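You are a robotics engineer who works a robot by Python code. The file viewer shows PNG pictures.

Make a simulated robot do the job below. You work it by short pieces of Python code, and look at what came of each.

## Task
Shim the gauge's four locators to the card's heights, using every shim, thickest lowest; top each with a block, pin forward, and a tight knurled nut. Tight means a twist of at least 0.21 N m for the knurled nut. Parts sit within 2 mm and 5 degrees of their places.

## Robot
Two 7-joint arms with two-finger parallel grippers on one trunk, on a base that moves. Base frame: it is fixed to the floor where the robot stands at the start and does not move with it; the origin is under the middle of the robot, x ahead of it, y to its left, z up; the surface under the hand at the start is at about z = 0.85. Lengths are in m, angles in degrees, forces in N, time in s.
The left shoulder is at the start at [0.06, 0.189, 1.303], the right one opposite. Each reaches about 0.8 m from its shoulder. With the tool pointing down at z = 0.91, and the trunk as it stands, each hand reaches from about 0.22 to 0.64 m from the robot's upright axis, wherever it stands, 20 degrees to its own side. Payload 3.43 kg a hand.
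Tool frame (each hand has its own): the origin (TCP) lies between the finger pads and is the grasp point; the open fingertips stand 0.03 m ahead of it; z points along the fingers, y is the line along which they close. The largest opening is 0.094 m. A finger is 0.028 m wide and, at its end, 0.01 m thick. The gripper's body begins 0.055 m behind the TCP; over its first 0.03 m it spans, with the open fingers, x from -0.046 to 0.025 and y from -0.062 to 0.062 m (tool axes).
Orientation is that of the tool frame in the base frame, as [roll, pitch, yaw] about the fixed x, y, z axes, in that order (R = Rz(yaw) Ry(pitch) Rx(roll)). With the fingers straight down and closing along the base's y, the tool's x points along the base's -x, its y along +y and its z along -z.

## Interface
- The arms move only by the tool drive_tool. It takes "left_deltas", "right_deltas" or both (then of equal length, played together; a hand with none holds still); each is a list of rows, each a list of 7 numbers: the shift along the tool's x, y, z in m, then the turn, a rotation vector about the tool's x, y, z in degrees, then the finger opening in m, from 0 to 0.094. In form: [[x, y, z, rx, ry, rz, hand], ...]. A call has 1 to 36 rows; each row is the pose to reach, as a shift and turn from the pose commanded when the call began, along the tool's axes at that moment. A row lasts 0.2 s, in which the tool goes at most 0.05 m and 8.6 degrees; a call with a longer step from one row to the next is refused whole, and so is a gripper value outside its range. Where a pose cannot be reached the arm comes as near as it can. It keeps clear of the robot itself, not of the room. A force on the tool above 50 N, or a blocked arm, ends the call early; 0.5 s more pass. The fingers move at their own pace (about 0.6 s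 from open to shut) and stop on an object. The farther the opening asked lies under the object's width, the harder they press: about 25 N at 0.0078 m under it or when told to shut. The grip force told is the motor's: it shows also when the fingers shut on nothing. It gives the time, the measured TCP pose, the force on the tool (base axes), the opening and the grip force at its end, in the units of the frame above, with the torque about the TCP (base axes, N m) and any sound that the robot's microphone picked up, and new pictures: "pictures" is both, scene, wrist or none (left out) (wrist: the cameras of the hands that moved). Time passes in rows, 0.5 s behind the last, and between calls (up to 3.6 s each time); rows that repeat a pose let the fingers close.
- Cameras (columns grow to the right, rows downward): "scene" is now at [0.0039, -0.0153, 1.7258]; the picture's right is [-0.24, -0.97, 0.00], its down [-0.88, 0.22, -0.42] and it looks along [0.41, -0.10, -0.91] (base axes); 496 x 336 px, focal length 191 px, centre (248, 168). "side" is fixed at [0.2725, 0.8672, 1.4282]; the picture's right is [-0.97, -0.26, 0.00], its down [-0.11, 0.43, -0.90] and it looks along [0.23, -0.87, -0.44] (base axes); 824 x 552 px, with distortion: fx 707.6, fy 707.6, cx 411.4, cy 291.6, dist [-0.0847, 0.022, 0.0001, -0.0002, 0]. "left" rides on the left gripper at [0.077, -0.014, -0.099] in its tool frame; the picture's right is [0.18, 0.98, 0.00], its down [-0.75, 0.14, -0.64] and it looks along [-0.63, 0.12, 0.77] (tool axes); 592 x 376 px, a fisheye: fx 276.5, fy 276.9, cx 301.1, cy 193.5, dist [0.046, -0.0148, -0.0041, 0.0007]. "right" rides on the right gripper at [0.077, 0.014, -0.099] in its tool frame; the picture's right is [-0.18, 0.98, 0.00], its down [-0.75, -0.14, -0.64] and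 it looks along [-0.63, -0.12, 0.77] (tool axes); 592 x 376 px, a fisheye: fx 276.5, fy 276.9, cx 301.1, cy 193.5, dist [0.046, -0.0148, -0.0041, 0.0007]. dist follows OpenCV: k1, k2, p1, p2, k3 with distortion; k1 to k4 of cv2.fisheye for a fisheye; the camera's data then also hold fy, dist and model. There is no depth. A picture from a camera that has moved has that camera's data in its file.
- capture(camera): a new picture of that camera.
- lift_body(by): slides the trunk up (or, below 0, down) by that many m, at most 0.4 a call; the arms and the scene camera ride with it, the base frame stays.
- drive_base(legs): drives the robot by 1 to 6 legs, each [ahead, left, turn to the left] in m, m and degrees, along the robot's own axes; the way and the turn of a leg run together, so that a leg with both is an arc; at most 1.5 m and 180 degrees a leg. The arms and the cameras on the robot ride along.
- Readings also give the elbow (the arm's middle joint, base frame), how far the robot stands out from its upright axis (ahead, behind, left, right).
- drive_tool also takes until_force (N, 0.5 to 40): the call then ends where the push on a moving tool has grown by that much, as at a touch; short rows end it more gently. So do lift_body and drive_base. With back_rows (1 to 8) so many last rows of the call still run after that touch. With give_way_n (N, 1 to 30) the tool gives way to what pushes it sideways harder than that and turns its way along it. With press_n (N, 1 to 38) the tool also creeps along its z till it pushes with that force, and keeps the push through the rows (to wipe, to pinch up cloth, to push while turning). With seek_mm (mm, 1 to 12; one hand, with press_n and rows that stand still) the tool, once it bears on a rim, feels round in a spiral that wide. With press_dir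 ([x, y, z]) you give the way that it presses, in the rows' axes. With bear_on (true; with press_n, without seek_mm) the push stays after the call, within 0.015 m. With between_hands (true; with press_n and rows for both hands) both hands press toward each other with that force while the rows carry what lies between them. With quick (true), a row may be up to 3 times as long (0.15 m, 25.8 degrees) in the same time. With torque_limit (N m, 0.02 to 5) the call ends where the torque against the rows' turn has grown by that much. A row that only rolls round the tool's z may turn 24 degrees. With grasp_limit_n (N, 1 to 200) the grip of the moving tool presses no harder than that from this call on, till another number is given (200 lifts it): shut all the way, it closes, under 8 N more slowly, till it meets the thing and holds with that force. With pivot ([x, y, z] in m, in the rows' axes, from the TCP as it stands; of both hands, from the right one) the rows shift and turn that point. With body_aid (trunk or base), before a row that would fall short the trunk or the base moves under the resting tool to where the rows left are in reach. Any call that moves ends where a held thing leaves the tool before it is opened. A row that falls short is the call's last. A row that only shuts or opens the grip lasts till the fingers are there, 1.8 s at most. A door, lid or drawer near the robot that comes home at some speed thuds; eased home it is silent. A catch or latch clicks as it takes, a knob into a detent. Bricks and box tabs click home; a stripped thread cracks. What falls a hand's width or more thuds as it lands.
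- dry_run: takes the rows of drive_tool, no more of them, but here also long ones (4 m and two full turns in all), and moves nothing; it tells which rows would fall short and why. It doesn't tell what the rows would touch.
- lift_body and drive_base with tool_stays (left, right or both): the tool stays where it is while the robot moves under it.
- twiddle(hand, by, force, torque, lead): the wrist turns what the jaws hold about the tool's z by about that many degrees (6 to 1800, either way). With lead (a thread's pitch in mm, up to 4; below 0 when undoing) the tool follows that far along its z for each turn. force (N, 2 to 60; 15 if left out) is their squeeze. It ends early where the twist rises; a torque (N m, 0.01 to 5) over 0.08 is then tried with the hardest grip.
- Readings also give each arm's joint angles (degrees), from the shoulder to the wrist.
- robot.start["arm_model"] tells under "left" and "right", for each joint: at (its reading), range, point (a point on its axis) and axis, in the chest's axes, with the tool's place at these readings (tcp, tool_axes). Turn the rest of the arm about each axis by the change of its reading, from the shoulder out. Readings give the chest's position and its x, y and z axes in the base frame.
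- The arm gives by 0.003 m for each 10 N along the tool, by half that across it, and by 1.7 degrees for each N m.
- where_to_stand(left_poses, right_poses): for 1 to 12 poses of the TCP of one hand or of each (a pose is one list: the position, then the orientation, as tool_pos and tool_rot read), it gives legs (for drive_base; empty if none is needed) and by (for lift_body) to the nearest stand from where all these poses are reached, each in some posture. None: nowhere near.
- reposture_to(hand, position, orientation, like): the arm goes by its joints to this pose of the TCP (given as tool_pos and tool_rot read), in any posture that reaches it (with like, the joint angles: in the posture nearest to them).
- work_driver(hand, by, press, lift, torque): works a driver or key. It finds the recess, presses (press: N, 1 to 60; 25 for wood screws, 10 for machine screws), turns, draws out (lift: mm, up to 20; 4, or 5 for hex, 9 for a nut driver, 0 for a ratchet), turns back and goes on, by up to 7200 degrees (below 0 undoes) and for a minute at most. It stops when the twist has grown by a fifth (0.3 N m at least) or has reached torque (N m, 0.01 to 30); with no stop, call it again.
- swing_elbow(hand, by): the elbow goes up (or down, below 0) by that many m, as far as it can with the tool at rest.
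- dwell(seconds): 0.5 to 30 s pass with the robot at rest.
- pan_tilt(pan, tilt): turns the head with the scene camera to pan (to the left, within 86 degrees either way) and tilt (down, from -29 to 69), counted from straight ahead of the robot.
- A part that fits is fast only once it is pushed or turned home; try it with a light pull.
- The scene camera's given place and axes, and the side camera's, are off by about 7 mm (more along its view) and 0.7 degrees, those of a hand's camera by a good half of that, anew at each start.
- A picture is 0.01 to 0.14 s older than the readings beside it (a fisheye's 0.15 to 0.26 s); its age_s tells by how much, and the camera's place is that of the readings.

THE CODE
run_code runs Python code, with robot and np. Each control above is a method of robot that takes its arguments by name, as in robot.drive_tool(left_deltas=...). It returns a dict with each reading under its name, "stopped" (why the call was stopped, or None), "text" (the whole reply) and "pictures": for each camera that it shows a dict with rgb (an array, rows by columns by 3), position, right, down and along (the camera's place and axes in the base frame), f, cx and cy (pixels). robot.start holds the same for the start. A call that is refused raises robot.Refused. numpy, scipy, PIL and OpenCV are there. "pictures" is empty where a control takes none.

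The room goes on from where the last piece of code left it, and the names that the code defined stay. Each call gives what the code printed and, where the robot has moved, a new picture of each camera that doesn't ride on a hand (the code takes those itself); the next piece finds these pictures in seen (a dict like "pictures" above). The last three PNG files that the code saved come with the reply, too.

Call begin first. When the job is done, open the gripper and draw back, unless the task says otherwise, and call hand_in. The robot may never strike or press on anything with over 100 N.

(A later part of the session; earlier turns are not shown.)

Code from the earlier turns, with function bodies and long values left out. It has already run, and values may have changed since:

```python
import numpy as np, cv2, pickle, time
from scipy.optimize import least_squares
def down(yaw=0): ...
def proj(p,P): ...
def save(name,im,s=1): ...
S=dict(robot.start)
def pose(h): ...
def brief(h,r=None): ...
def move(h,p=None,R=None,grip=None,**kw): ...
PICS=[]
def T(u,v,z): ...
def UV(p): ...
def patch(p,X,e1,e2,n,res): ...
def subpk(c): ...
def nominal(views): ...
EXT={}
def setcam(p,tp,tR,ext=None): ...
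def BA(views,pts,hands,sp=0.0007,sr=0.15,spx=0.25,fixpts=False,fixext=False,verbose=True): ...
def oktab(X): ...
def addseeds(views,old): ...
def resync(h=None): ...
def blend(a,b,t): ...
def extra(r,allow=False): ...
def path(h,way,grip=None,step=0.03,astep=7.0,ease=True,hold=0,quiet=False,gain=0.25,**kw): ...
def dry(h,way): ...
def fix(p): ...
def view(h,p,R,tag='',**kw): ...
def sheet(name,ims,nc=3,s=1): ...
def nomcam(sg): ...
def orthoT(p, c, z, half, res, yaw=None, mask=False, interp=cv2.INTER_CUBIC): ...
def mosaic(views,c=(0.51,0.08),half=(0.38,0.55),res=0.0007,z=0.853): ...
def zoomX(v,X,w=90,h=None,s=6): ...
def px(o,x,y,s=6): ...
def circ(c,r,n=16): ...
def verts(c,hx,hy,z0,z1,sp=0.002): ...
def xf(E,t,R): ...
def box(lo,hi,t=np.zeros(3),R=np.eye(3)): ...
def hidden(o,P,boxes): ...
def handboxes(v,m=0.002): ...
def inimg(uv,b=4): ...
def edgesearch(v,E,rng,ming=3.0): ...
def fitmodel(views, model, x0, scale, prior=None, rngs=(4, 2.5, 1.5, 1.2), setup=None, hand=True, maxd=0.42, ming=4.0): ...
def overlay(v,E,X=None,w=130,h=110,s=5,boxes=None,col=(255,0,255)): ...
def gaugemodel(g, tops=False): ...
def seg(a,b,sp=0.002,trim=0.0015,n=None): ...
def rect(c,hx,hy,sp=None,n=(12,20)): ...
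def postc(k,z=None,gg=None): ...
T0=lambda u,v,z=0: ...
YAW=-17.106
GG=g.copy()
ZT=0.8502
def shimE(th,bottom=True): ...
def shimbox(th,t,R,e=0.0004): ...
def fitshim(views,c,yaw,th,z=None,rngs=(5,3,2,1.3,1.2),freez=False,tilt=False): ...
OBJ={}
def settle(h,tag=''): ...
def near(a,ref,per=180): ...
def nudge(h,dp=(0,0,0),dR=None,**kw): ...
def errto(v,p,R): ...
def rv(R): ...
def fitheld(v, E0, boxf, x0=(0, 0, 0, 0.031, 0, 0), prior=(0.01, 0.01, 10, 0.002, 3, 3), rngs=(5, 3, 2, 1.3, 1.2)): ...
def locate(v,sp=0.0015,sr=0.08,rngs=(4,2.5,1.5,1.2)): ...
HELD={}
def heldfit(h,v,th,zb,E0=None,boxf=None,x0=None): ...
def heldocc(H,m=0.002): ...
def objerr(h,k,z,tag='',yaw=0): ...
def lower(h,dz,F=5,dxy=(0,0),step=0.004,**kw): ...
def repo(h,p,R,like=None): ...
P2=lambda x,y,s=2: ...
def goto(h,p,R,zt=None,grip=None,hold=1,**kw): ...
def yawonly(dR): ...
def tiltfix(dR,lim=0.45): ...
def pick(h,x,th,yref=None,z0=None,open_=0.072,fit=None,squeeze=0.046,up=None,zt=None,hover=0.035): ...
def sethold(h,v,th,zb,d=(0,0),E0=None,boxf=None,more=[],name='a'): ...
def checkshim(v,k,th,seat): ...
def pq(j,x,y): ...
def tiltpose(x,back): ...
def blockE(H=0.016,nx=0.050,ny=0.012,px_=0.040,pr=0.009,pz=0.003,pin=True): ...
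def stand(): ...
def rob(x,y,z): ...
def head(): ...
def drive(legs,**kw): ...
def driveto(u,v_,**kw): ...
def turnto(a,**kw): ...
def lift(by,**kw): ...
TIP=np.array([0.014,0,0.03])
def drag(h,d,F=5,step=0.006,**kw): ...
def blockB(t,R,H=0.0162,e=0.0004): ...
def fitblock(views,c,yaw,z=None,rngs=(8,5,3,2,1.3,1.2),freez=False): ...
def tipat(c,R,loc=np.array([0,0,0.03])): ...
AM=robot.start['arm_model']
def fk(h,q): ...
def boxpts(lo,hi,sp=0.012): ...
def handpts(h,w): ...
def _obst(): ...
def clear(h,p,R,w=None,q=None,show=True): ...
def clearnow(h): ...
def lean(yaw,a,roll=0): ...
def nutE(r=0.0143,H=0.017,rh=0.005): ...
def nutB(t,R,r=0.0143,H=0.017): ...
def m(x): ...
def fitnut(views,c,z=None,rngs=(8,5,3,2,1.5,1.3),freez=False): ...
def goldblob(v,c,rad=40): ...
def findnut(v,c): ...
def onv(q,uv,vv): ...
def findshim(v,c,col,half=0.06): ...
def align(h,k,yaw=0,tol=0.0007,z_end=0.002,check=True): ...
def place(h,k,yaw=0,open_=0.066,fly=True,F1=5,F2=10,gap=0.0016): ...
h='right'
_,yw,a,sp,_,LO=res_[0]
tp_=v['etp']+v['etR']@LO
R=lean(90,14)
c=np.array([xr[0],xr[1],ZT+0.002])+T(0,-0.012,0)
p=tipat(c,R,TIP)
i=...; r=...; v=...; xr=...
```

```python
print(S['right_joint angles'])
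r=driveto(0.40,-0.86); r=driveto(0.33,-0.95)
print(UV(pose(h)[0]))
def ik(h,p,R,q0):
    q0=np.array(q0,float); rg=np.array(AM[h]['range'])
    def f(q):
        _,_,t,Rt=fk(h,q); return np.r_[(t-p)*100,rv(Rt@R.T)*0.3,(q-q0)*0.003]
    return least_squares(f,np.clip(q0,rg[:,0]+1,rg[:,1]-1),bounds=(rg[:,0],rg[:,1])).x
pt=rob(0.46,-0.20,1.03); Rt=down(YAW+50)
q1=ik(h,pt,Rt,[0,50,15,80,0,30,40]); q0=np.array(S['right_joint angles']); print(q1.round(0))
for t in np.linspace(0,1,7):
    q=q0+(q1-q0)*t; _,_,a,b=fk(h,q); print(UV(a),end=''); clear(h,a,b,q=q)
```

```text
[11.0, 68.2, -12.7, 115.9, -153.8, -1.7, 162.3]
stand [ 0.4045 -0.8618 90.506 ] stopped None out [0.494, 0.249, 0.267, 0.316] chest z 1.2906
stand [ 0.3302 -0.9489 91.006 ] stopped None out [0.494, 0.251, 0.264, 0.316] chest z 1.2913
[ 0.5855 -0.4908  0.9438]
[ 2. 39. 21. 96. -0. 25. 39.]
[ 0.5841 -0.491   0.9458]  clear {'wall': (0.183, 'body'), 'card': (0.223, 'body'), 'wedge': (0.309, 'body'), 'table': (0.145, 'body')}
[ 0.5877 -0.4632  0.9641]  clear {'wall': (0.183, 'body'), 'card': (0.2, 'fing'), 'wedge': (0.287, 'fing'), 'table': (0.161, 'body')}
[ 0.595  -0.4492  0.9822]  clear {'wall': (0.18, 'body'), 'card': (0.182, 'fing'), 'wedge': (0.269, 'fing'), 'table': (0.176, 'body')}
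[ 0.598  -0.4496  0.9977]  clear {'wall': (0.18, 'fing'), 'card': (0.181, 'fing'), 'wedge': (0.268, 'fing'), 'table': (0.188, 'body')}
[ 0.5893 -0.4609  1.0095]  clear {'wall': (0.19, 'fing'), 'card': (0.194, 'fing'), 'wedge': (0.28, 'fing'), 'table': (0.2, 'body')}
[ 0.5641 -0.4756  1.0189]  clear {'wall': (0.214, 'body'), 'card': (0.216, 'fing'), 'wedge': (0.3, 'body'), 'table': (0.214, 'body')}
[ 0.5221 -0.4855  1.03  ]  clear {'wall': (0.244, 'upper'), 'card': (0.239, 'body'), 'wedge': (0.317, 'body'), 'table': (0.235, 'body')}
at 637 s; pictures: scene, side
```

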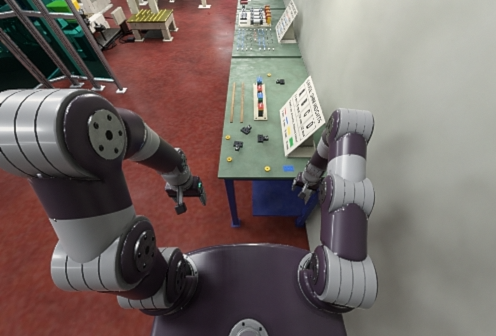

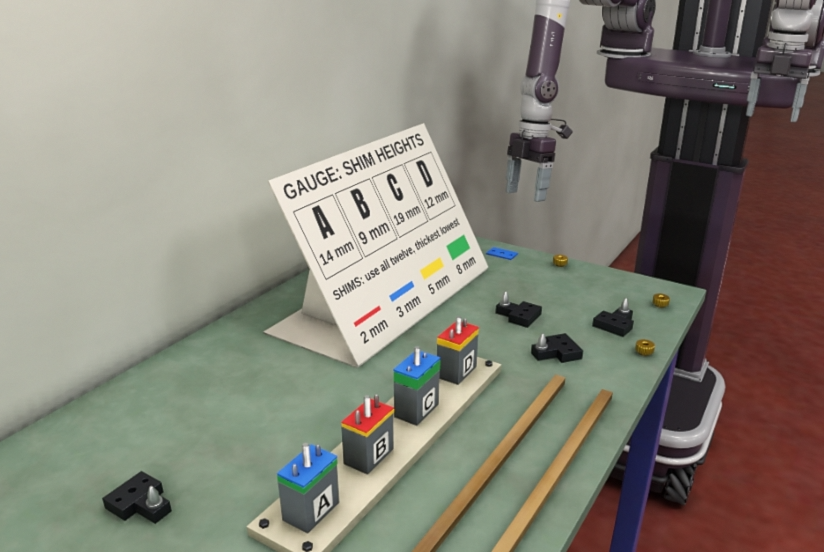

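```python
repo(h,pt,Rt,like=q1)
move(h,rob(0.42,-0.20,1.0),down(YAW+12.4)); print(S['right_joint angles'])
r=driveto(0.465,-0.90); r=driveto(0.465,-0.775); clearnow(h)
xr=OBJ['r3']
move(h,T(0.728,-0.335,0.95),down(xr[2]),hold=1); clearnow(h); print(S['right_joint angles'])
v=settle(h); xr,i=findshim(v,T(0.73,-0.305,0),'r'); OBJ['r3']=xr; print('r3',UV([xr[0],xr[1],0]),xr[2]-YAW,i['med']); save('a',v['rgb'],1.5)
```

```text
r pos [ 0.3568 -0.6179  1.0299] rot [-179.9, -0.1, -147.1] F [0.9, 0.0, -0.1] T [-0.02, -0.01, 0.02] w 0.0723 gf 0.1 
  joints [1.5, 55.6, -12.8, 115.3, -0.4, 22.0, 39.7]
r pos [ 0.3425 -0.6553  1.0002] rot [-179.8, 0.1, 175.0] F [0.9, 0.0, -0.3] T [-0.01, 0.01, -0.02] w 0.0723 gf 0.1 
[1.3, 55.0, -7.8, 121.3, -0.7, 11.5, 77.9]
stand [ 0.4672 -0.8971 91.006 ] stopped None out [0.472, 0.246, 0.254, 0.265] chest z 1.2909
stand [ 0.4603 -0.7695 91.206 ] stopped None out [0.474, 0.251, 0.254, 0.265] chest z 1.2906
  clear {'wall': (0.113, 'upper'), 'card': (0.053, 'body'), 'wedge': (0.14, 'body'), 'table': (0.203, 'body')}
r pos [ 0.5965 -0.536   0.9491] rot [179.8, -0.2, 175.4] F [-0.2, -0.4, -0.2] T [0.0, -0.01, 0.01] w 0.0723 gf 0.1 
  clear {'wall': (0.042, 'upper'), 'card': (0.065, 'wrist'), 'wedge': (0.137, 'body'), 'table': (0.154, 'body')}
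[12.8, 64.1, -6.3, 112.1, 1.3, 9.9, 64.4]
r3 [ 0.7288 -0.3058  0.    ] 12.316441319872842 0.1568742793142109
at 648 s; pictures: scene, side, a.png
```

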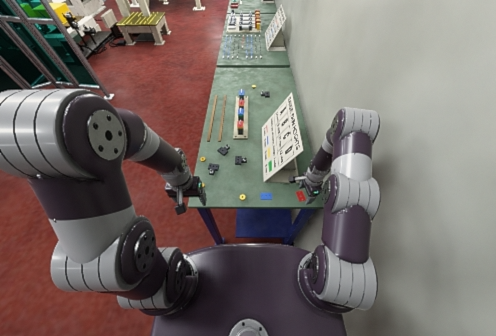

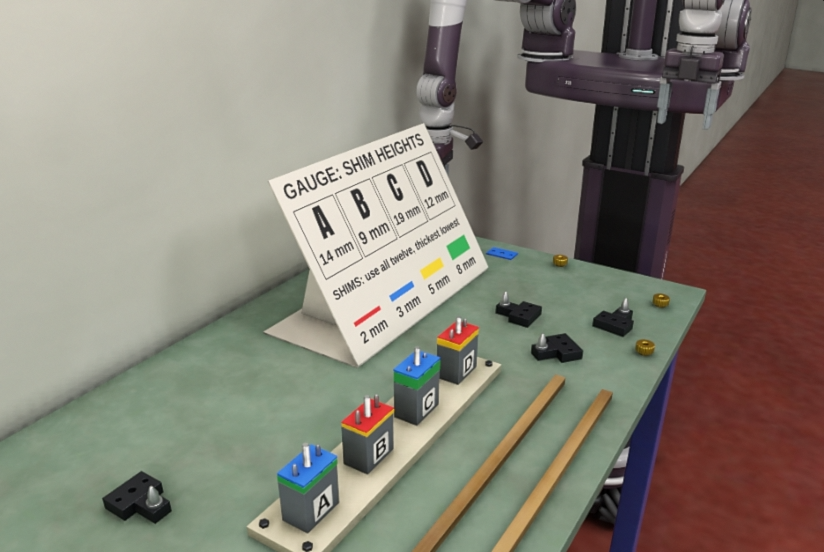

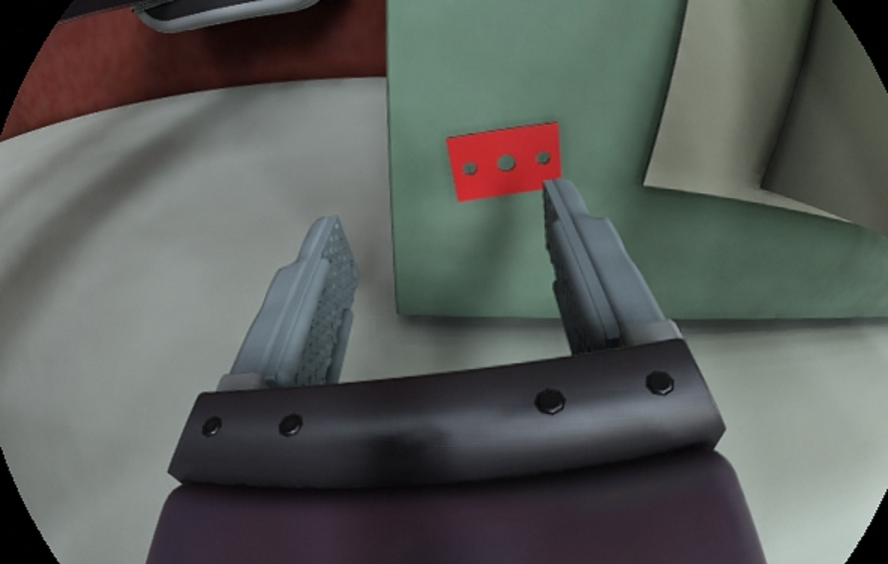

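```python
v,zb,d=pick(h,xr,0.002,zt=0.915,open_=0.070); xh,ih=sethold(h,v,0.002,zb,d); clearnow(h)
if ih['med']<0.45 and S['right_gripper_width']>0.053:
    path(h,[(T(0.70,-0.325,0.93),None),(T(0.67,-0.335,1.02),down(YAW+50)),(T(0.66,-0.35,1.12),down(YAW+90))],step=0.02); clearnow(h); print(S['right_joint angles'])
    v=settle(h); print(heldfit(h,v,0.002,xh[3],x0=xh)[0])
```

```text
seen [ 0.729  -0.3065] 12.4 116 0.14
  err [-0.4 -0.1 -6.2] [-0.1  -0.08  0.11]
   >> stopped in row 6 (right hand): the force on the tool changed by as much as was asked; the commanded pose now lies on the row's line, as far along as the tool got
r pos [ 0.6061 -0.5073  0.8799] rot [179.9, -0.1, 175.3] F [-0.6, -0.3, -0.1] T [0.0, 0.0, 0.01] w 0.0703 gf 0.0 STOP: stopped in row 6 (right hand): the force on the tool changed by as much as was asked; the commanded pose now lies on the row's line, as far along as the tool got
  in tool [-0.2 -0.4 29.8] F [-0.15, -0.06, -0.06]
r pos [ 0.6049 -0.5065  0.8793] rot [179.9, 0.1, 175.3] F [0.1, 0.2, 0.2] T [0.01, 0.01, -0.01] w 0.055 gf 21.7 
  held [ 0.09  0.56 29.96] [ 0.02  0.04 -0.09] 93 0.21 w 0.055
  clear {'wall': (0.044, 'upper'), 'card': (0.034, 'wrist'), 'wedge': (0.105, 'body'), 'table': (0.109, 'body')}
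r pos [ 0.5266 -0.5287  1.1202] rot [179.8, 0.2, -107.3] F [0.3, 0.2, 0.0] T [-0.01, 0.0, 0.03] w 0.055 gf 22.0 
  clear {'wall': (0.107, 'upper'), 'card': (0.096, 'body'), 'wedge': (0.196, 'fing'), 'table': (0.325, 'body')}
[2.4, 35.4, -8.4, 124.0, 0.4, 28.8, -1.6]
[ 0.0006  0.0005  0.0819  0.0298  0.0557 -0.2035]
at 663 s; pictures: scene, side, p0.png, a.png
```

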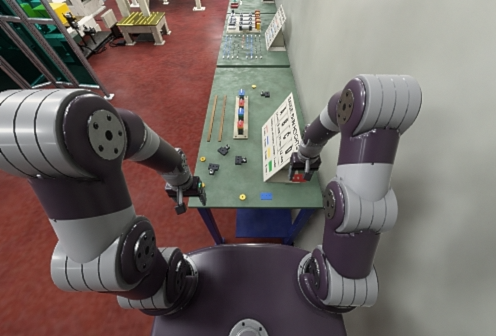

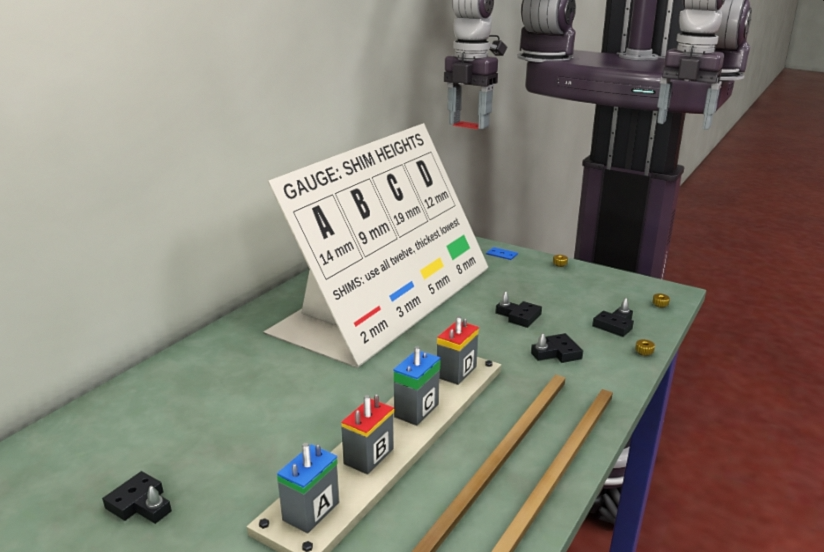

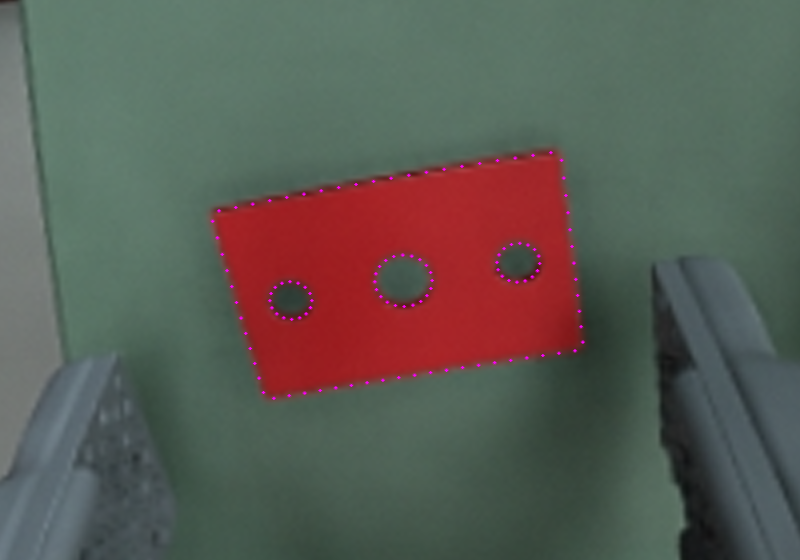

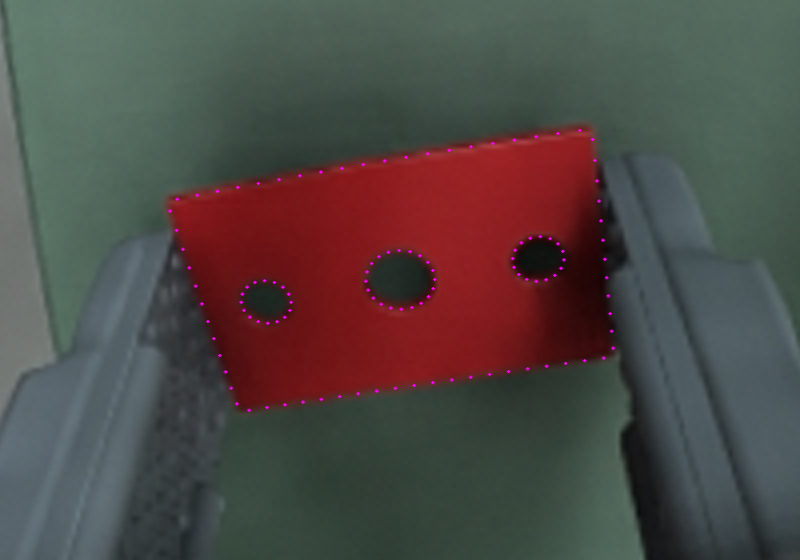

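```python
move('right',T(0.69,-0.45,1.16),None,step=0.02); clearnow('right')
h='left'; print(S['left_joint angles'])
move(h,T(0.42,-0.36,1.03),down(YAW+90)); print(S['left_joint angles'])
v,zb,d=pick(h,OBJ['b3'],0.003,yref=YAW+90,zt=0.98); xh,ih=sethold(h,v,0.003,zb,d); clearnow(h)
if ih['med']<0.45 and S['left_gripper_width']>0.053:
    path(h,[(T(0.53,-0.32,0.97),None),(T(0.40,-0.34,1.08),None),(rob(0.33,0.19,1.13),down(head()))],step=0.02); print(S['left_joint angles'])
```

```text
r pos [ 0.525  -0.6332  1.1603] rot [179.7, 0.1, -107.4] F [-0.5, 0.8, -0.4] T [0.0, 0.01, -0.01] w 0.055 gf 21.6 
  clear {'wall': (0.082, 'body'), 'card': (0.202, 'body'), 'wedge': (0.302, 'fing'), 'table': (0.365, 'body')}
[0.1, 5.0, 13.9, 136.6, -0.1, 24.2, -0.1]
l pos [ 0.2958 -0.47    1.0313] rot [179.8, 0.2, -107.0] F [0.0, 0.5, 0.1] T [0.01, 0.01, -0.02] w 0.0721 gf 0.0 
[-23.7, 39.3, 15.9, 103.5, -0.9, 21.2, 23.6]
  seen [ 0.5506 -0.3081] 90.6 116 0.1
  err [ 0.   0.7 -6.4] [-0.12 -0.05  0.02]
   >> stopped in row 6 (left hand): the force on the tool changed by as much as was asked; the commanded pose now lies on the row's line, as far along as the tool got
l pos [ 0.4348 -0.4566  0.8792] rot [180.0, 0.1, -106.6] F [-0.4, -0.2, 0.3] T [0.01, -0.03, 0.0] w 0.0721 gf 0.1 STOP: stopped in row 6 (left hand): the force on the tool changed by as much as was asked; the commanded pose now lies on the row's line, as far along as the tool got
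  in tool [ 1.3 -1.2 28.9] F [-0.25, 0.17, 0.25]
l pos [ 0.4348 -0.4566  0.8794] rot [179.9, 0.1, -106.6] F [-0.5, 0.3, 0.2] T [-0.02, 0.01, 0.02] w 0.0551 gf 22.6 
  held [ 0.66  0.38 30.22] [-0.19  0.05  0.08] 92 0.17 w 0.0551
  clear {'wall': (0.22, 'body'), 'card': (0.038, 'body'), 'wedge': (0.12, 'body'), 'table': (0.109, 'body')}
l pos [ 0.1199 -0.5029  1.1311] rot [-179.8, 0.2, -106.1] F [-0.1, 0.3, -1.0] T [0.01, -0.02, -0.03] w 0.0551 gf 22.7 
[1.5, 8.4, 20.0, 128.1, 0.3, 23.2, -1.7]
at 685 s; pictures: scene, side, p0.png, a.png
```

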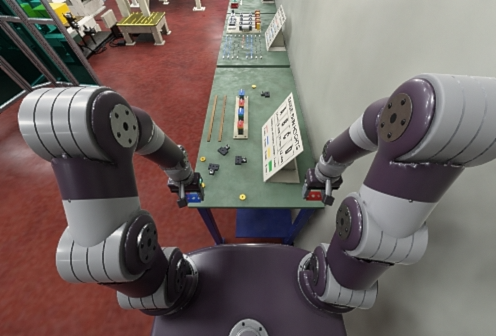

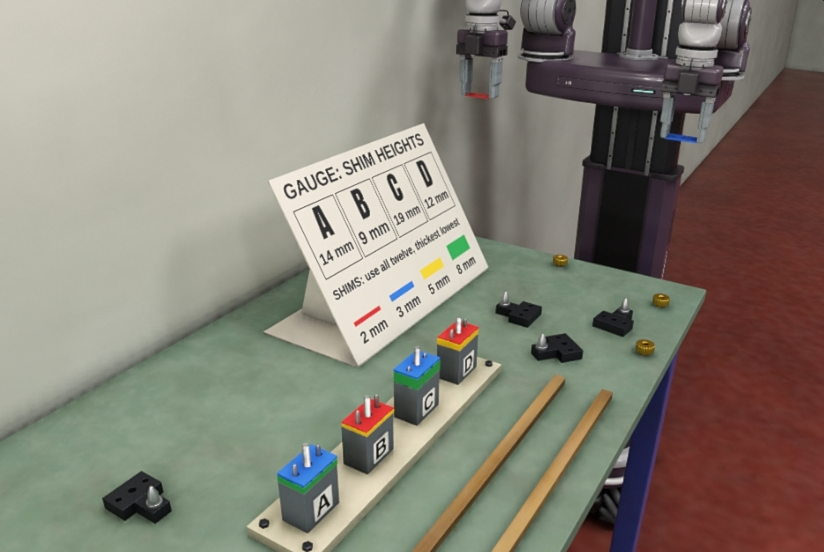

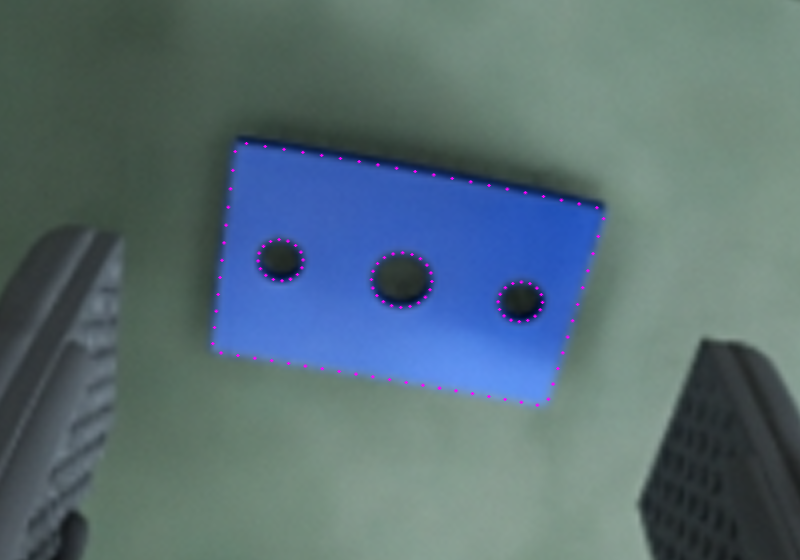

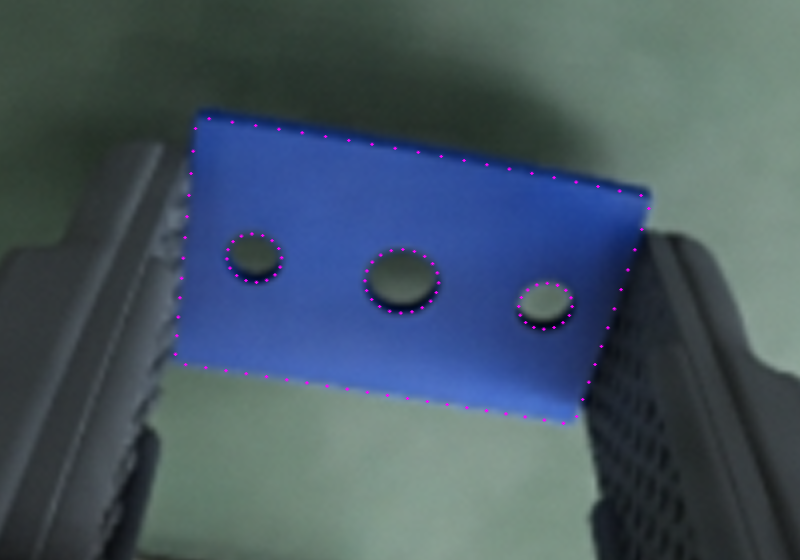

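```python
r=driveto(-0.14,-0.80)
if not r['stopped']: r=turnto(0)
if not r['stopped']: r=driveto(-0.14,0.25)
if not r['stopped']: r=driveto(0.04,0.25)
brief('left'); brief('right')
for hh in('left','right'):
    v=settle(hh); H=HELD[hh]; xh,ih=heldfit(hh,v,H['th'],H['x'][3],x0=H['x']); print(hh,xh,ih['med'])
```

```text
stand [-0.1393 -0.8045 90.506 ] stopped None out [0.377, 0.254, 0.255, 0.28] chest z 1.2907
stand [-0.1408 -0.7999  3.106 ] stopped None out [0.376, 0.256, 0.256, 0.279] chest z 1.291
stand [-0.1396  0.2546  4.006 ] stopped None out [0.377, 0.252, 0.267, 0.276] chest z 1.2919
stand [0.0316 0.2534 3.906 ] stopped None out [0.378, 0.256, 0.264, 0.279] chest z 1.2908
l pos [0.475  0.3463 1.131 ] rot [-179.9, 0.1, 166.9] F [-0.8, 0.2, -1.9] T [0.0, 0.04, 0.01] w 0.0551 gf 22.6 
r pos [ 0.3667 -0.0625  1.159 ] rot [179.7, 0.1, 165.5] F [0.8, 0.1, 0.1] T [-0.01, 0.01, 0.01] w 0.055 gf 21.8 
left [0.0017 0.0002 0.0267 0.0304 0.0846 0.153 ] 0.25317020377275834
right [ 0.0006  0.0005  0.0763  0.0297  0.0291 -0.2821] 0.2794384400520383
at 701 s; pictures: scene, side
```

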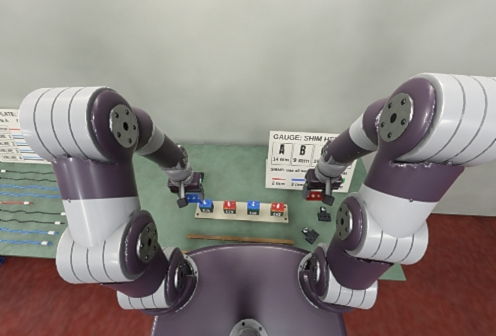

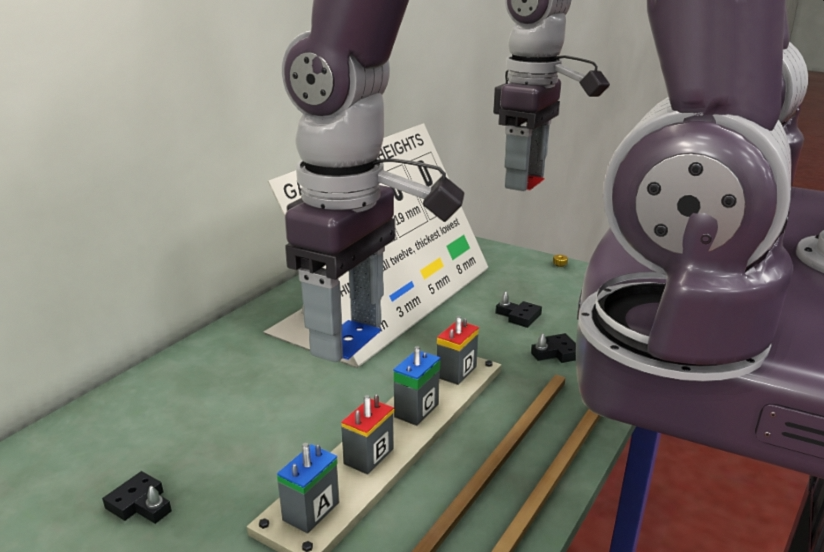

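```python
def silE(th,cam):
    # outline edges only, for a camera at cam (object frame)
    out=[]
    top=rect([0,0,th],0.018,0.028); n=np.c_[top[:,4],-top[:,3]]
    for E,sg in [(top,1)]+[(circ([0,y,th],r_,n_),-1) for y,r_,n_ in((0,0.0047,24),(0.019,0.0035,20),(-0.019,0.0035,20))]:
        n=sg*np.c_[E[:,4],-E[:,3]]; face=((cam[:2]-E[:,:2])*n).sum(1)>0
        E=E.copy(); E[face,2]=0; out.append(E)
    return np.vstack(out)
def silhold(h,v,name='a'):
    H=HELD[h]; cam=H['R'].T@(EXT[h][0]-H['t']); E0=silE(H['th'],cam)
    xh,ih=heldfit(h,v,H['th'],H['x'][3],E0,lambda t,R:[],x0=H['x']); print('  sil',(xh[[0,1,3]]*1000).round(2),xh[[2,4,5]].round(2),ih['n'],round(ih['med'],2))
    if name: save(name,overlay(v,ih['E'],None,150,110,6))
    return xh,ih,E0
for hh,nm in(('left','a'),('right','b')):
    v=[q for q in PICS if q['h']==hh][-1]; print(HELD[hh]['x']); silhold(hh,v,nm)
    v=[q for q in PICS if q['h']==hh][-2]; silhold(hh,v,None)
```

```text
[ 0.0007  0.0004 -0.1922  0.0302  0.0459  0.0844]
  sil [ 0.55  0.27 30.31] [-0.06  0.01  0.13] 104 0.25
  sil [ 0.56  0.38 30.33] [-0.19  0.07  0.16] 99 0.25
[ 0.0001  0.0006  0.0186  0.03    0.0409 -0.0933]
  sil [-0.19  0.41 30.04] [0.32 0.1  0.02] 105 0.32
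  sil [-0.2   0.4  29.91] [ 0.15  0.1  -0.04] 105 0.21
at 701 s; pictures: a.png, b.png
```

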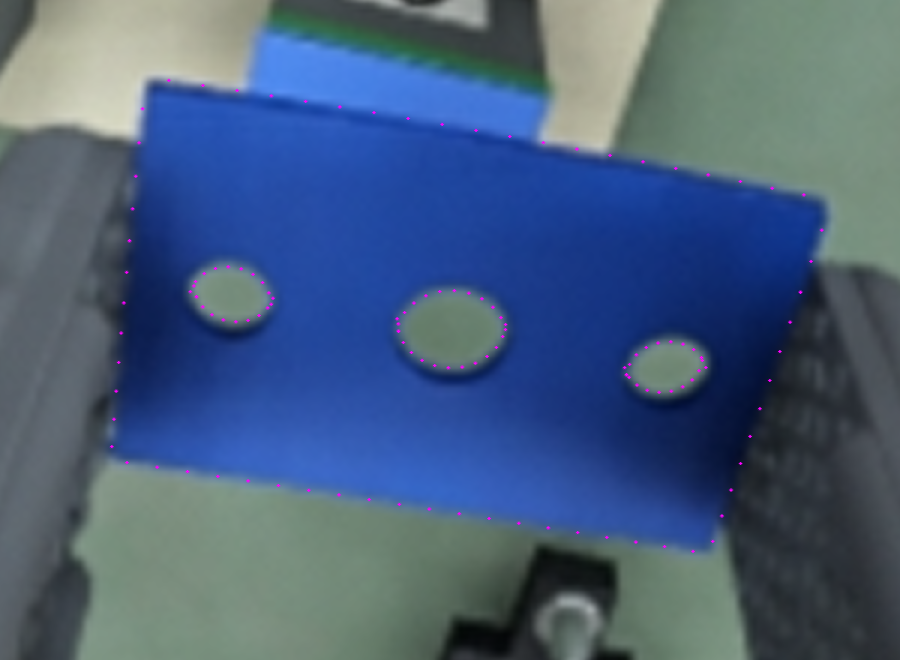

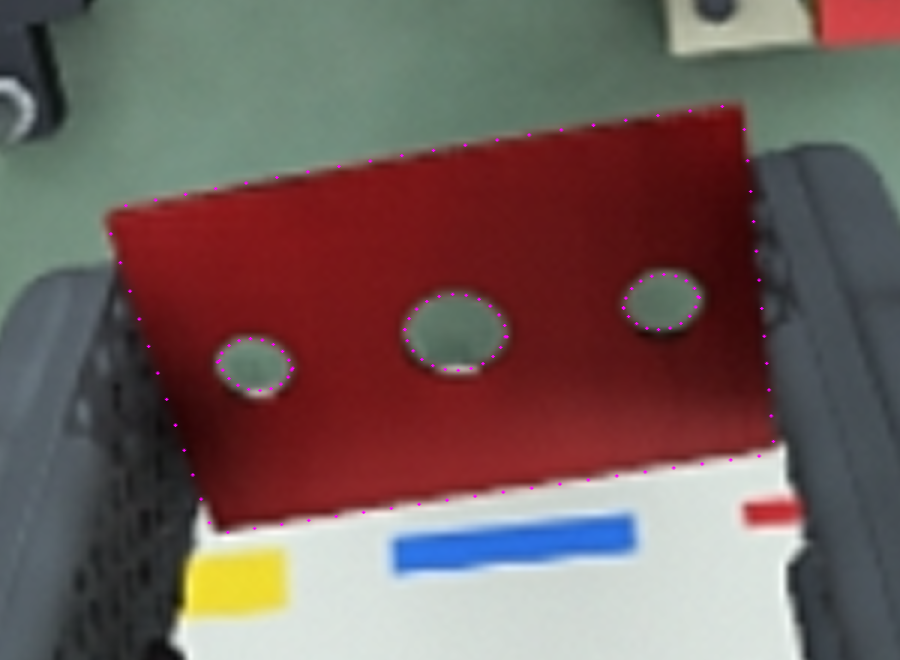

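```python
for hh in('left','right'):
    v=[q for q in PICS if q['h']==hh][-1]; xh,ih,E0=silhold(hh,v,None)
    HELD[hh].update(t=ih['t'],R=ih['R'],x=xh,dyaw=xh[2]*0.5,E0=E0,boxf=lambda t,R:[])
h='left'; v,seat=place(h,'A'); checkshim(v,'A',0.003,seat)
import shutil; shutil.copy('c.png','a.png')
move('left',T(0.42,0.62,1.08),down(YAW))
h='right'; v,seat=place(h,'B'); checkshim(v,'B',0.002,seat)
```

```text
sil [ 0.55  0.27 30.31] [-0.06  0.01  0.13] 104 0.25
  sil [-0.19  0.41 30.04] [0.32 0.1  0.02] 105 0.32
  loc [-0.18  0.17  0.23] [ 0.   -0.04  0.09] 226 0.14 | obj err uvz [ 2.24 -4.1  -0.41] rot [0.09 0.3  0.01]
  slip [ 0.03 -0.01] 0.32
  loc [-0.2   1.37  0.2 ] [-0.03 -0.06  0.13] 227 0.15 | obj err uvz [-0.13  1.73 -0.08] rot [0.09 0.28 0.03]
  loc [-0.31 -0.53  0.27] [ 0.02 -0.05  0.1 ] 229 0.15 | obj err uvz [-1.32  1.9  -0.56] rot [0.09 0.24 0.03]
  loc [-0.23 -0.4   0.09] [-0.   -0.05  0.08] 230 0.15 | obj err uvz [-0.2   0.09  0.33] rot [0.08 0.3  0.04]
  loc [-0.33 -0.08 -0.3 ] [ 0.04 -0.02  0.09] 212 0.15 | obj err uvz [  0.37  -0.01 -20.74] rot [0.1  0.33 0.05]
  loc [-0.34 -0.08 -0.35] [ 0.09 -0.04  0.03] 204 0.15 | obj err uvz [ 0.09  0.42 -5.93] rot [0.05 0.49 0.06]
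  loc [-0.35  0.09 -0.22] [ 0.06 -0.08  0.02] 199 0.14 | obj err uvz [ 0.02  0.1  -0.15] rot [0.1  0.39 0.05]
  rests [-0.41 -0.15 -0.1 ] -0.11 0.14 {'A': 0.013999999999999999, 'B': 0.007, 'C': 0.019, 'D': 0.012}
l pos [0.5819 0.4692 1.0799] rot [179.9, -0.1, 162.8] F [-0.4, -0.2, -0.6] T [0.03, -0.03, -0.01] w 0.0662 gf 0.1 
  loc [-1.2   0.14 -0.09] [ 0.18 -0.03  0.01] 309 0.13 | obj err uvz [ 1.89  1.08 -1.09] rot [0.15 0.04 0.06]
  slip [-0.13  0.04] 0.31
  loc [-0.21  0.24 -0.14] [ 0.18 -0.05  0.06] 307 0.12 | obj err uvz [-0.04  0.07 -0.65] rot [ 0.13 -0.    0.06]
  loc [-0.75 -0.04  0.68] [ 0.17 -0.04  0.08] 306 0.11 | obj err uvz [-0.07 -0.4  -0.23] rot [0.12 0.05 0.07]
  loc [-0.59  0.37 -0.7 ] [ 0.17 -0.03  0.05] 305 0.11 | obj err uvz [ -0.49   0.48 -18.72] rot [0.15 0.07 0.06]
  loc [-1.07 -0.52 -0.99] [ 0.16 -0.02  0.08] 306 0.12 | obj err uvz [ -0.08   0.36 -11.02] rot [ 0.11  0.23 -0.24]
  loc [-1.08 -0.06  0.64] [ 0.14 -0.04  0.07] 304 0.11 | obj err uvz [-0.08 -0.4   0.28] rot [ 0.1   0.19 -0.24]
  rests [-1.77  0.54  2.39] 0.04 0.24 {'A': 0.013999999999999999, 'B': 0.009000000000000001, 'C': 0.019, 'D': 0.012}
at 733 s; pictures: scene, side, a.png, b.png, c.png
```

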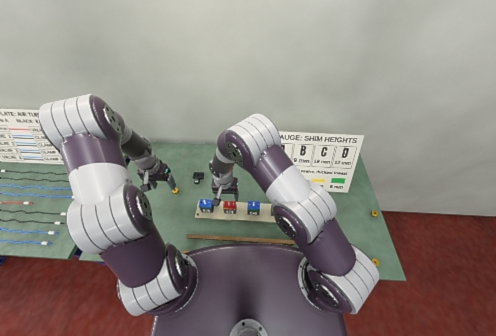

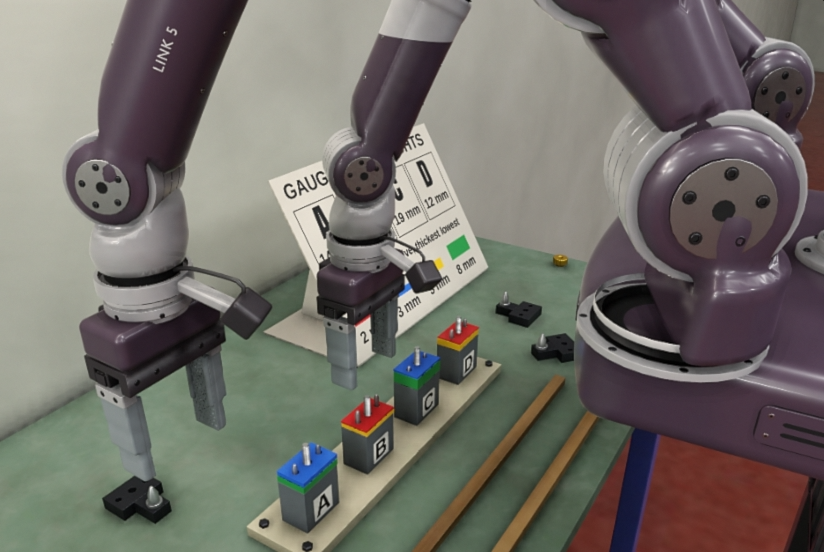

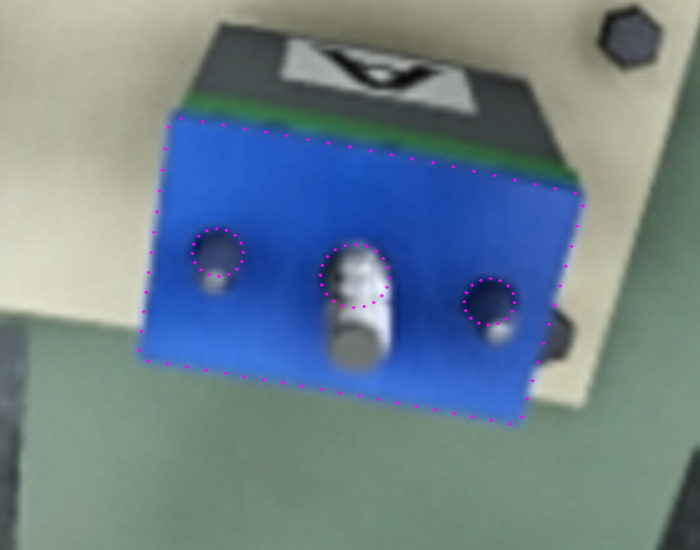

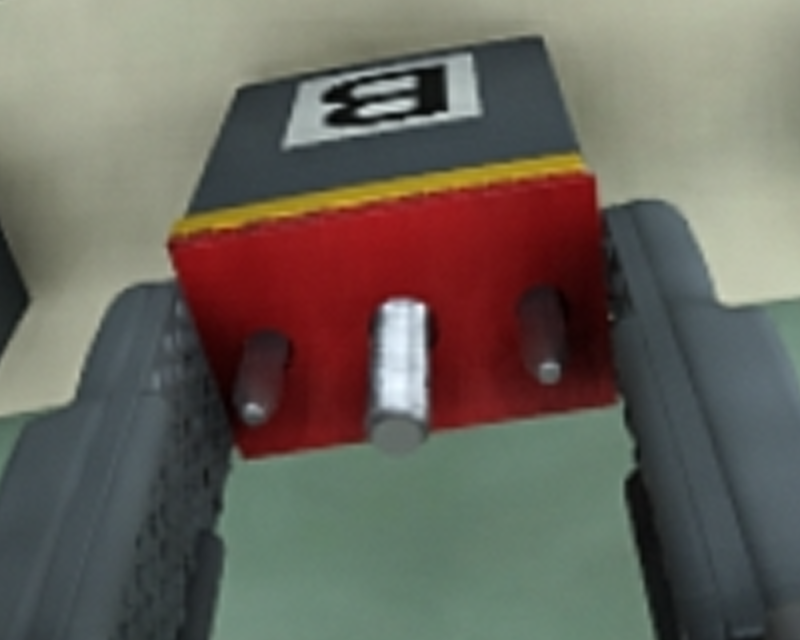

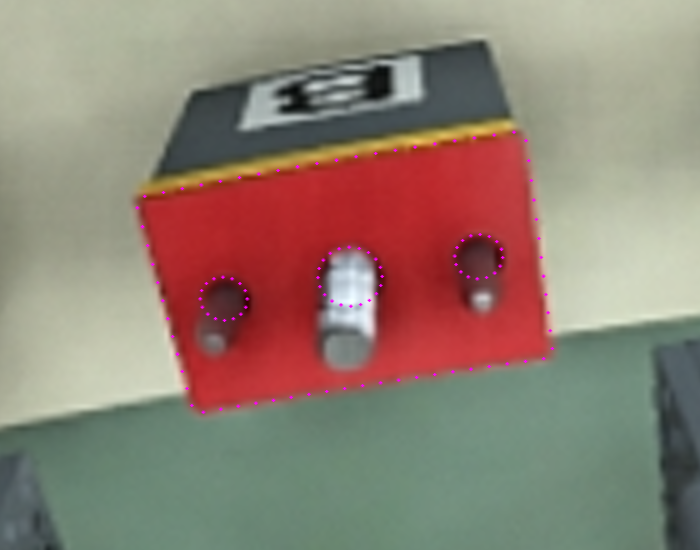

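```python
move('right',T(0.38,0.0,1.12),down(YAW),quiet=True)
move('left',T(0.46,0.47,1.08),down(YAW),grip=0.094,quiet=True)
r=driveto(-0.13,0.22); r=turnto(0)
move('right',rob(0.33,-0.25,1.14),down(head()),quiet=True)
def front(q,k,zs=(0.905,0.975),du=-0.018,res=0.0001):
    c=postc(k,0,GG)+T(du,0,0); a=np.arange(0.036,-0.036,-res); z=np.arange(zs[1],zs[0],-res)
    Gd=c+a[None,:,None]*T(0,1,0)+z[:,None,None]*np.array([0,0,1.]); uv=proj(q,Gd).astype(np.float32)
    im=cv2.remap(q['rgb'],uv[...,0],uv[...,1],cv2.INTER_CUBIC); im=np.clip(255*(im/255.)**0.8,0,255).astype(np.uint8)
    for zz in MARK[k]:
        r_=int(round((zs[1]-0.9203-zz)/res)); cv2.line(im,(0,r_),(60,r_),(255,0,255),1); cv2.line(im,(im.shape[1]-60,r_),(im.shape[1],r_),(255,0,255),1)
    return im
MARK=dict(A=[0,.008,.011,.014],B=[0,.005,.007,.009],C=[0,.008,.016,.019],D=[0,.005,.010,.012])
h='left'; ims=[]
for k in 'ABCD':
    vv=UV(postc(k,0,GG))[1]
    q=view(h,T(0.335,vv+0.014,0.965),lean(0,42)); locate(q); ims.append(front(q,k,(0.908,0.956)))
sheet('a',ims,2); save('b',q['rgb'],2); print(S['left_joint angles'])
```

```text
stand [-0.1349  0.222   4.106 ] stopped None out [0.486, 0.265, 0.255, 0.329] chest z 1.2911
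stand [-0.1325  0.2228 -0.094 ] stopped None out [0.488, 0.263, 0.255, 0.328] chest z 1.2911
   >> left hand out of reach, approached as far as the arm can: row 6 (row 6: joint 3 at its end (1 is at the shoulder); short by 0.007 m and 2.0 degrees)
l pos [0.449  0.3432 1.0067] rot [179.4, 27.2, 161.4] F [0.2, -0.4, -0.6] T [-0.01, -0.01, 0.03] w 0.0939 gf 0.1 
213 aim [0.4638 0.3681 0.965 ] err [-15.  -24.8  40.8] rot [ 4.98 13.97 -1.15]
   >> left hand out of reach, approached as far as the arm can: row 3 (row 3: joint 3, 5 at its end (1 is at the shoulder); short by 0.012 m and 2.0 degrees)
l pos [0.443  0.3131 0.989 ] rot [179.9, 32.8, 161.9] F [1.2, 0.4, 0.2] T [0.0, -0.02, 0.0] w 0.0939 gf 0.0 
214 aim [0.4314 0.2629 0.965 ] err [11.7 49.8 24.1] rot [ 2.73  8.75 -0.95]
   >> left hand out of reach, approached as far as the arm can: row 2 (row 2: joint 3, 5 at its end (1 is at the shoulder); short by 0.018 m and 1.0 degrees)
l pos [0.4415 0.3043 0.9905] rot [-179.0, 33.3, 162.0] F [0.1, -0.6, 0.0] T [0.04, -0.01, -0.01] w 0.0939 gf 0.0 
215 aim [0.399  0.1577 0.965 ] err [ 42.3 146.8  25.4] rot [ 1.78  8.56 -1.59]
   >> left hand out of reach, approached as far as the arm can: row 2 (row 2: joint 3, 5 at its end (1 is at the shoulder); short by 0.02 m and 1.0 degrees)
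l pos [0.4382 0.2925 0.9891] rot [-178.3, 33.2, 161.8] F [0.4, 0.0, 0.3] T [0.0, -0.02, -0.02] w 0.0939 gf 0.0 
216 aim [0.3666 0.0524 0.965 ] err [ 71.  240.8  23.6] rot [ 1.36  8.81 -2.09]
[1.7, 0.8, 95.6, 61.3, 163.7, 11.3, -166.1]
at 750 s; pictures: scene, side, a.png, b.png
```

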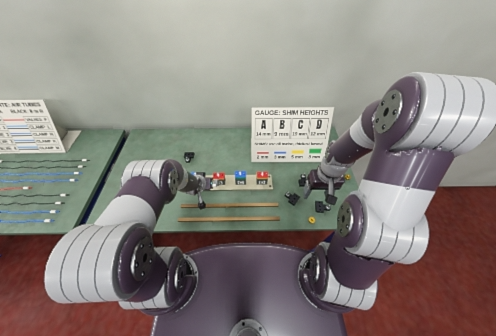

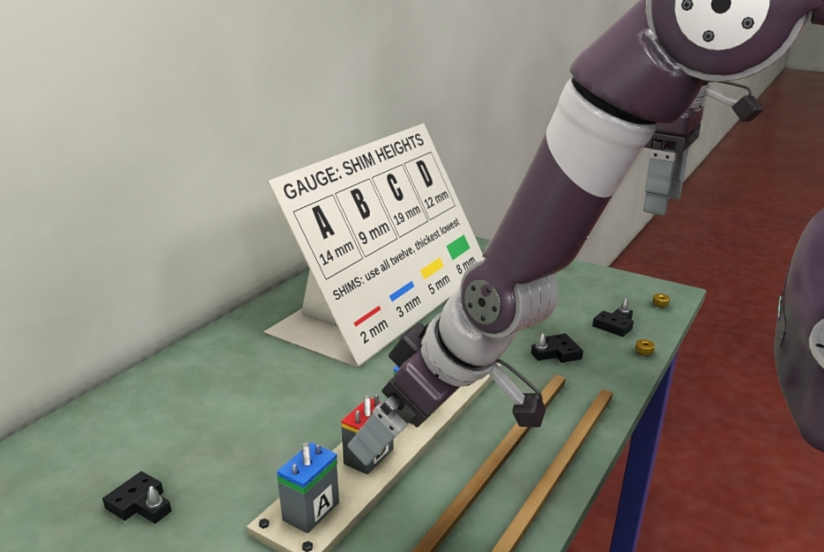

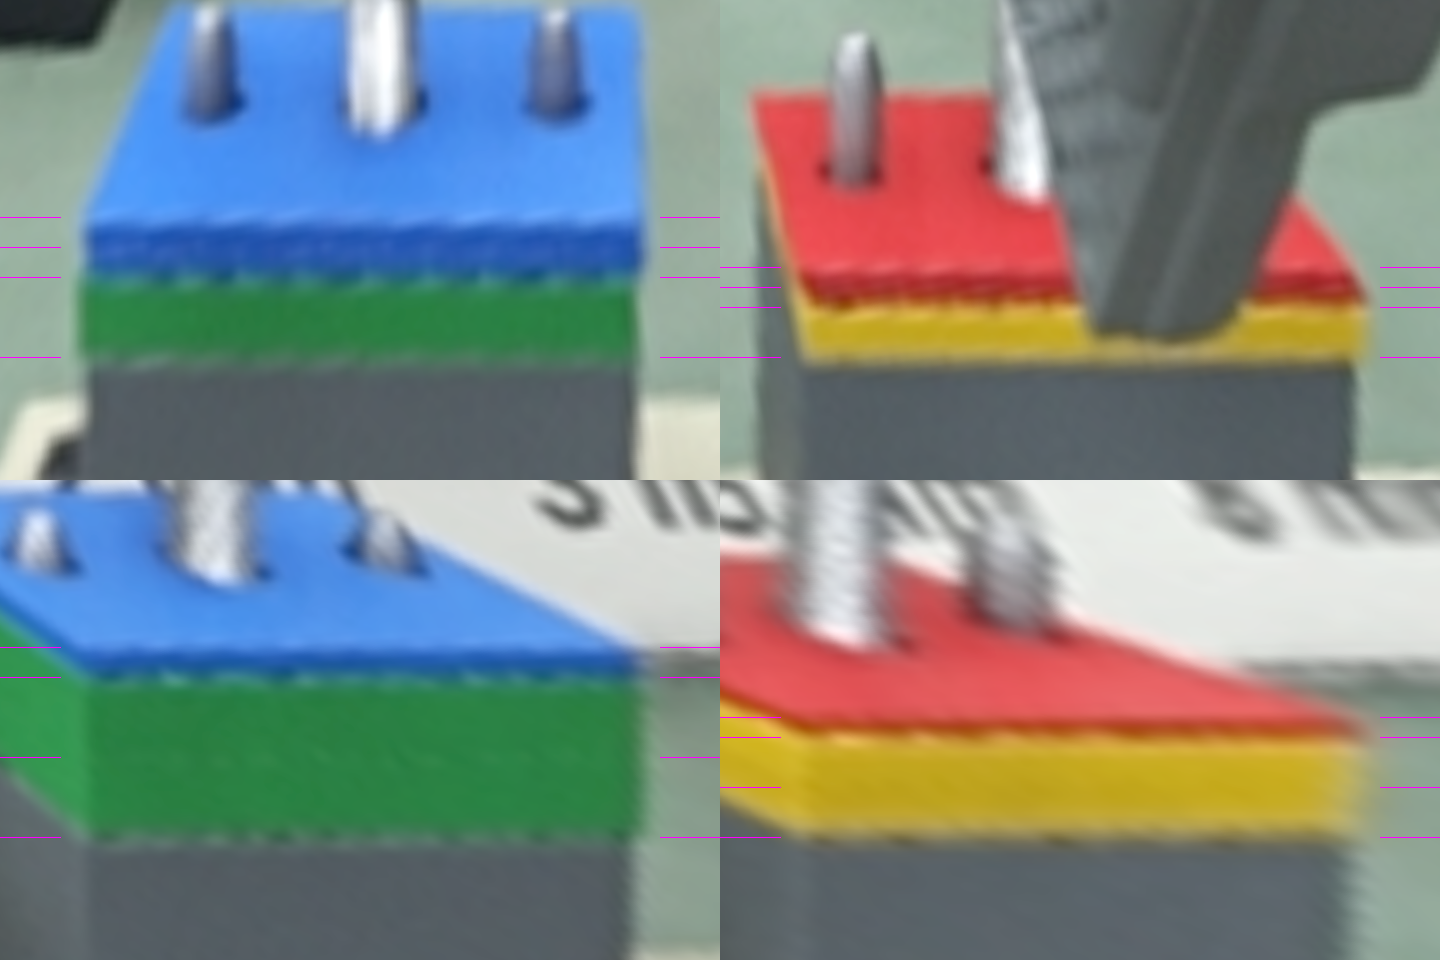

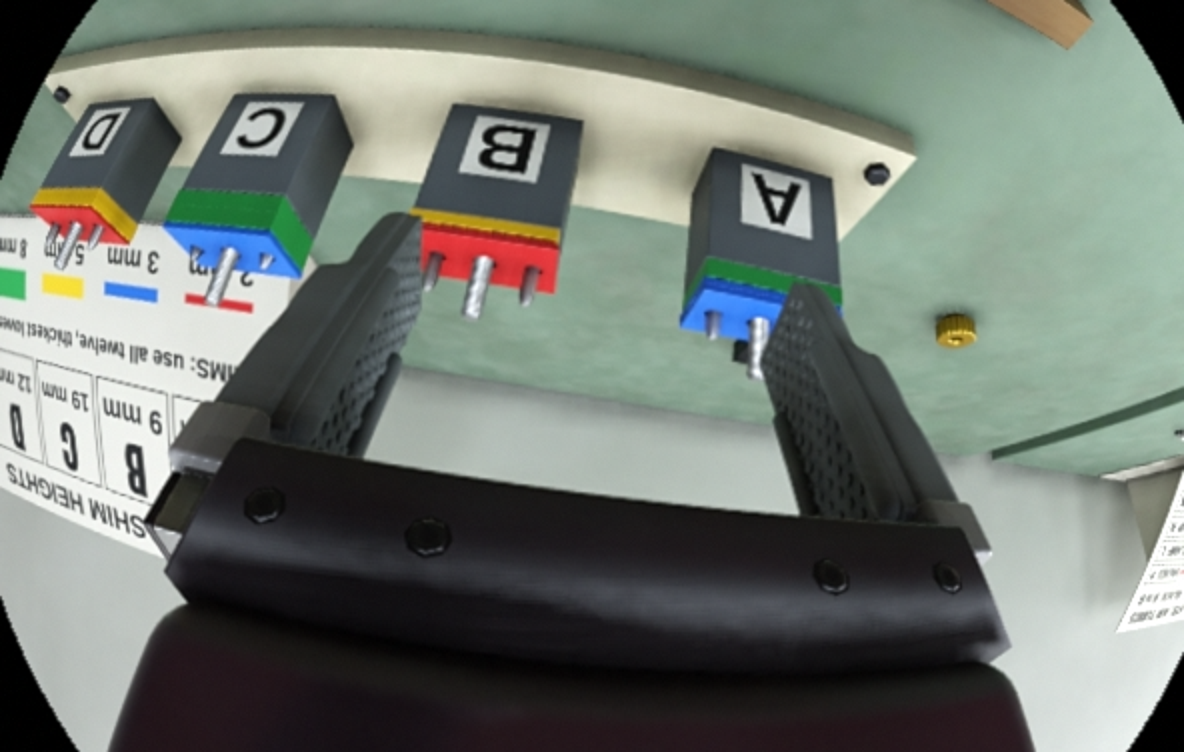

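```python
lift(0.05); r=driveto(-0.30,0.25)
pt=rob(0.44,0.22,1.10); Rt=down(head())
q1=ik(h,pt,Rt,[0,30,15,105,0,30,0]); q0=np.array(S['left_joint angles']); print(q1.round(0))
for t in np.linspace(0,1,5):
    q=q0+(q1-q0)*t; _,_,a,b=fk(h,q); print(UV(a),end=''); clear(h,a,b,q=q)
repo(h,pt,Rt,like=q1)
r=driveto(0.05,0.27); lift(1.27-S['chest position'][2])
```

```text
chest z 1.3401 None
stand [-0.3014  0.2482  0.206 ] stopped None out [0.497, 0.256, 0.261, 0.295] chest z 1.339
[  5.  34.  18. 104.   0.  23.  -5.]
[0.1644 0.4383 1.0376]  clear {'wall': (0.639, 'fing'), 'card': (0.435, 'fing'), 'wedge': (0.475, 'fing'), 'table': (0.205, 'cam')}
[0.1872 0.4135 1.065 ]  clear {'wall': (0.613, 'fing'), 'card': (0.424, 'fing'), 'wedge': (0.46, 'fing'), 'table': (0.238, 'cam')}
[0.1803 0.4011 1.0805]  clear {'wall': (0.623, 'fing'), 'card': (0.436, 'fing'), 'wedge': (0.469, 'fing'), 'table': (0.255, 'body')}
[0.1562 0.419  1.089 ]  clear {'wall': (0.638, 'body'), 'card': (0.465, 'fing'), 'wedge': (0.499, 'fing'), 'table': (0.275, 'body')}
[0.1378 0.4698 1.1   ]  clear {'wall': (0.643, 'wrist'), 'card': (0.5, 'fing'), 'wedge': (0.541, 'fing'), 'table': (0.305, 'body')}
l pos [0.2691 0.4083 1.0999] rot [180.0, 0.1, 163.1] F [-1.1, 0.3, 0.4] T [0.01, 0.0, -0.01] w 0.0939 gf 0.1 
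  joints [4.8, 31.9, 23.4, 100.1, 0.1, 24.3, -4.8]
stand [0.0437 0.2714 0.306 ] stopped None out [0.487, 0.247, 0.282, 0.294] chest z 1.3404
chest z 1.2737 None
at 760 s; pictures: scene, side
```

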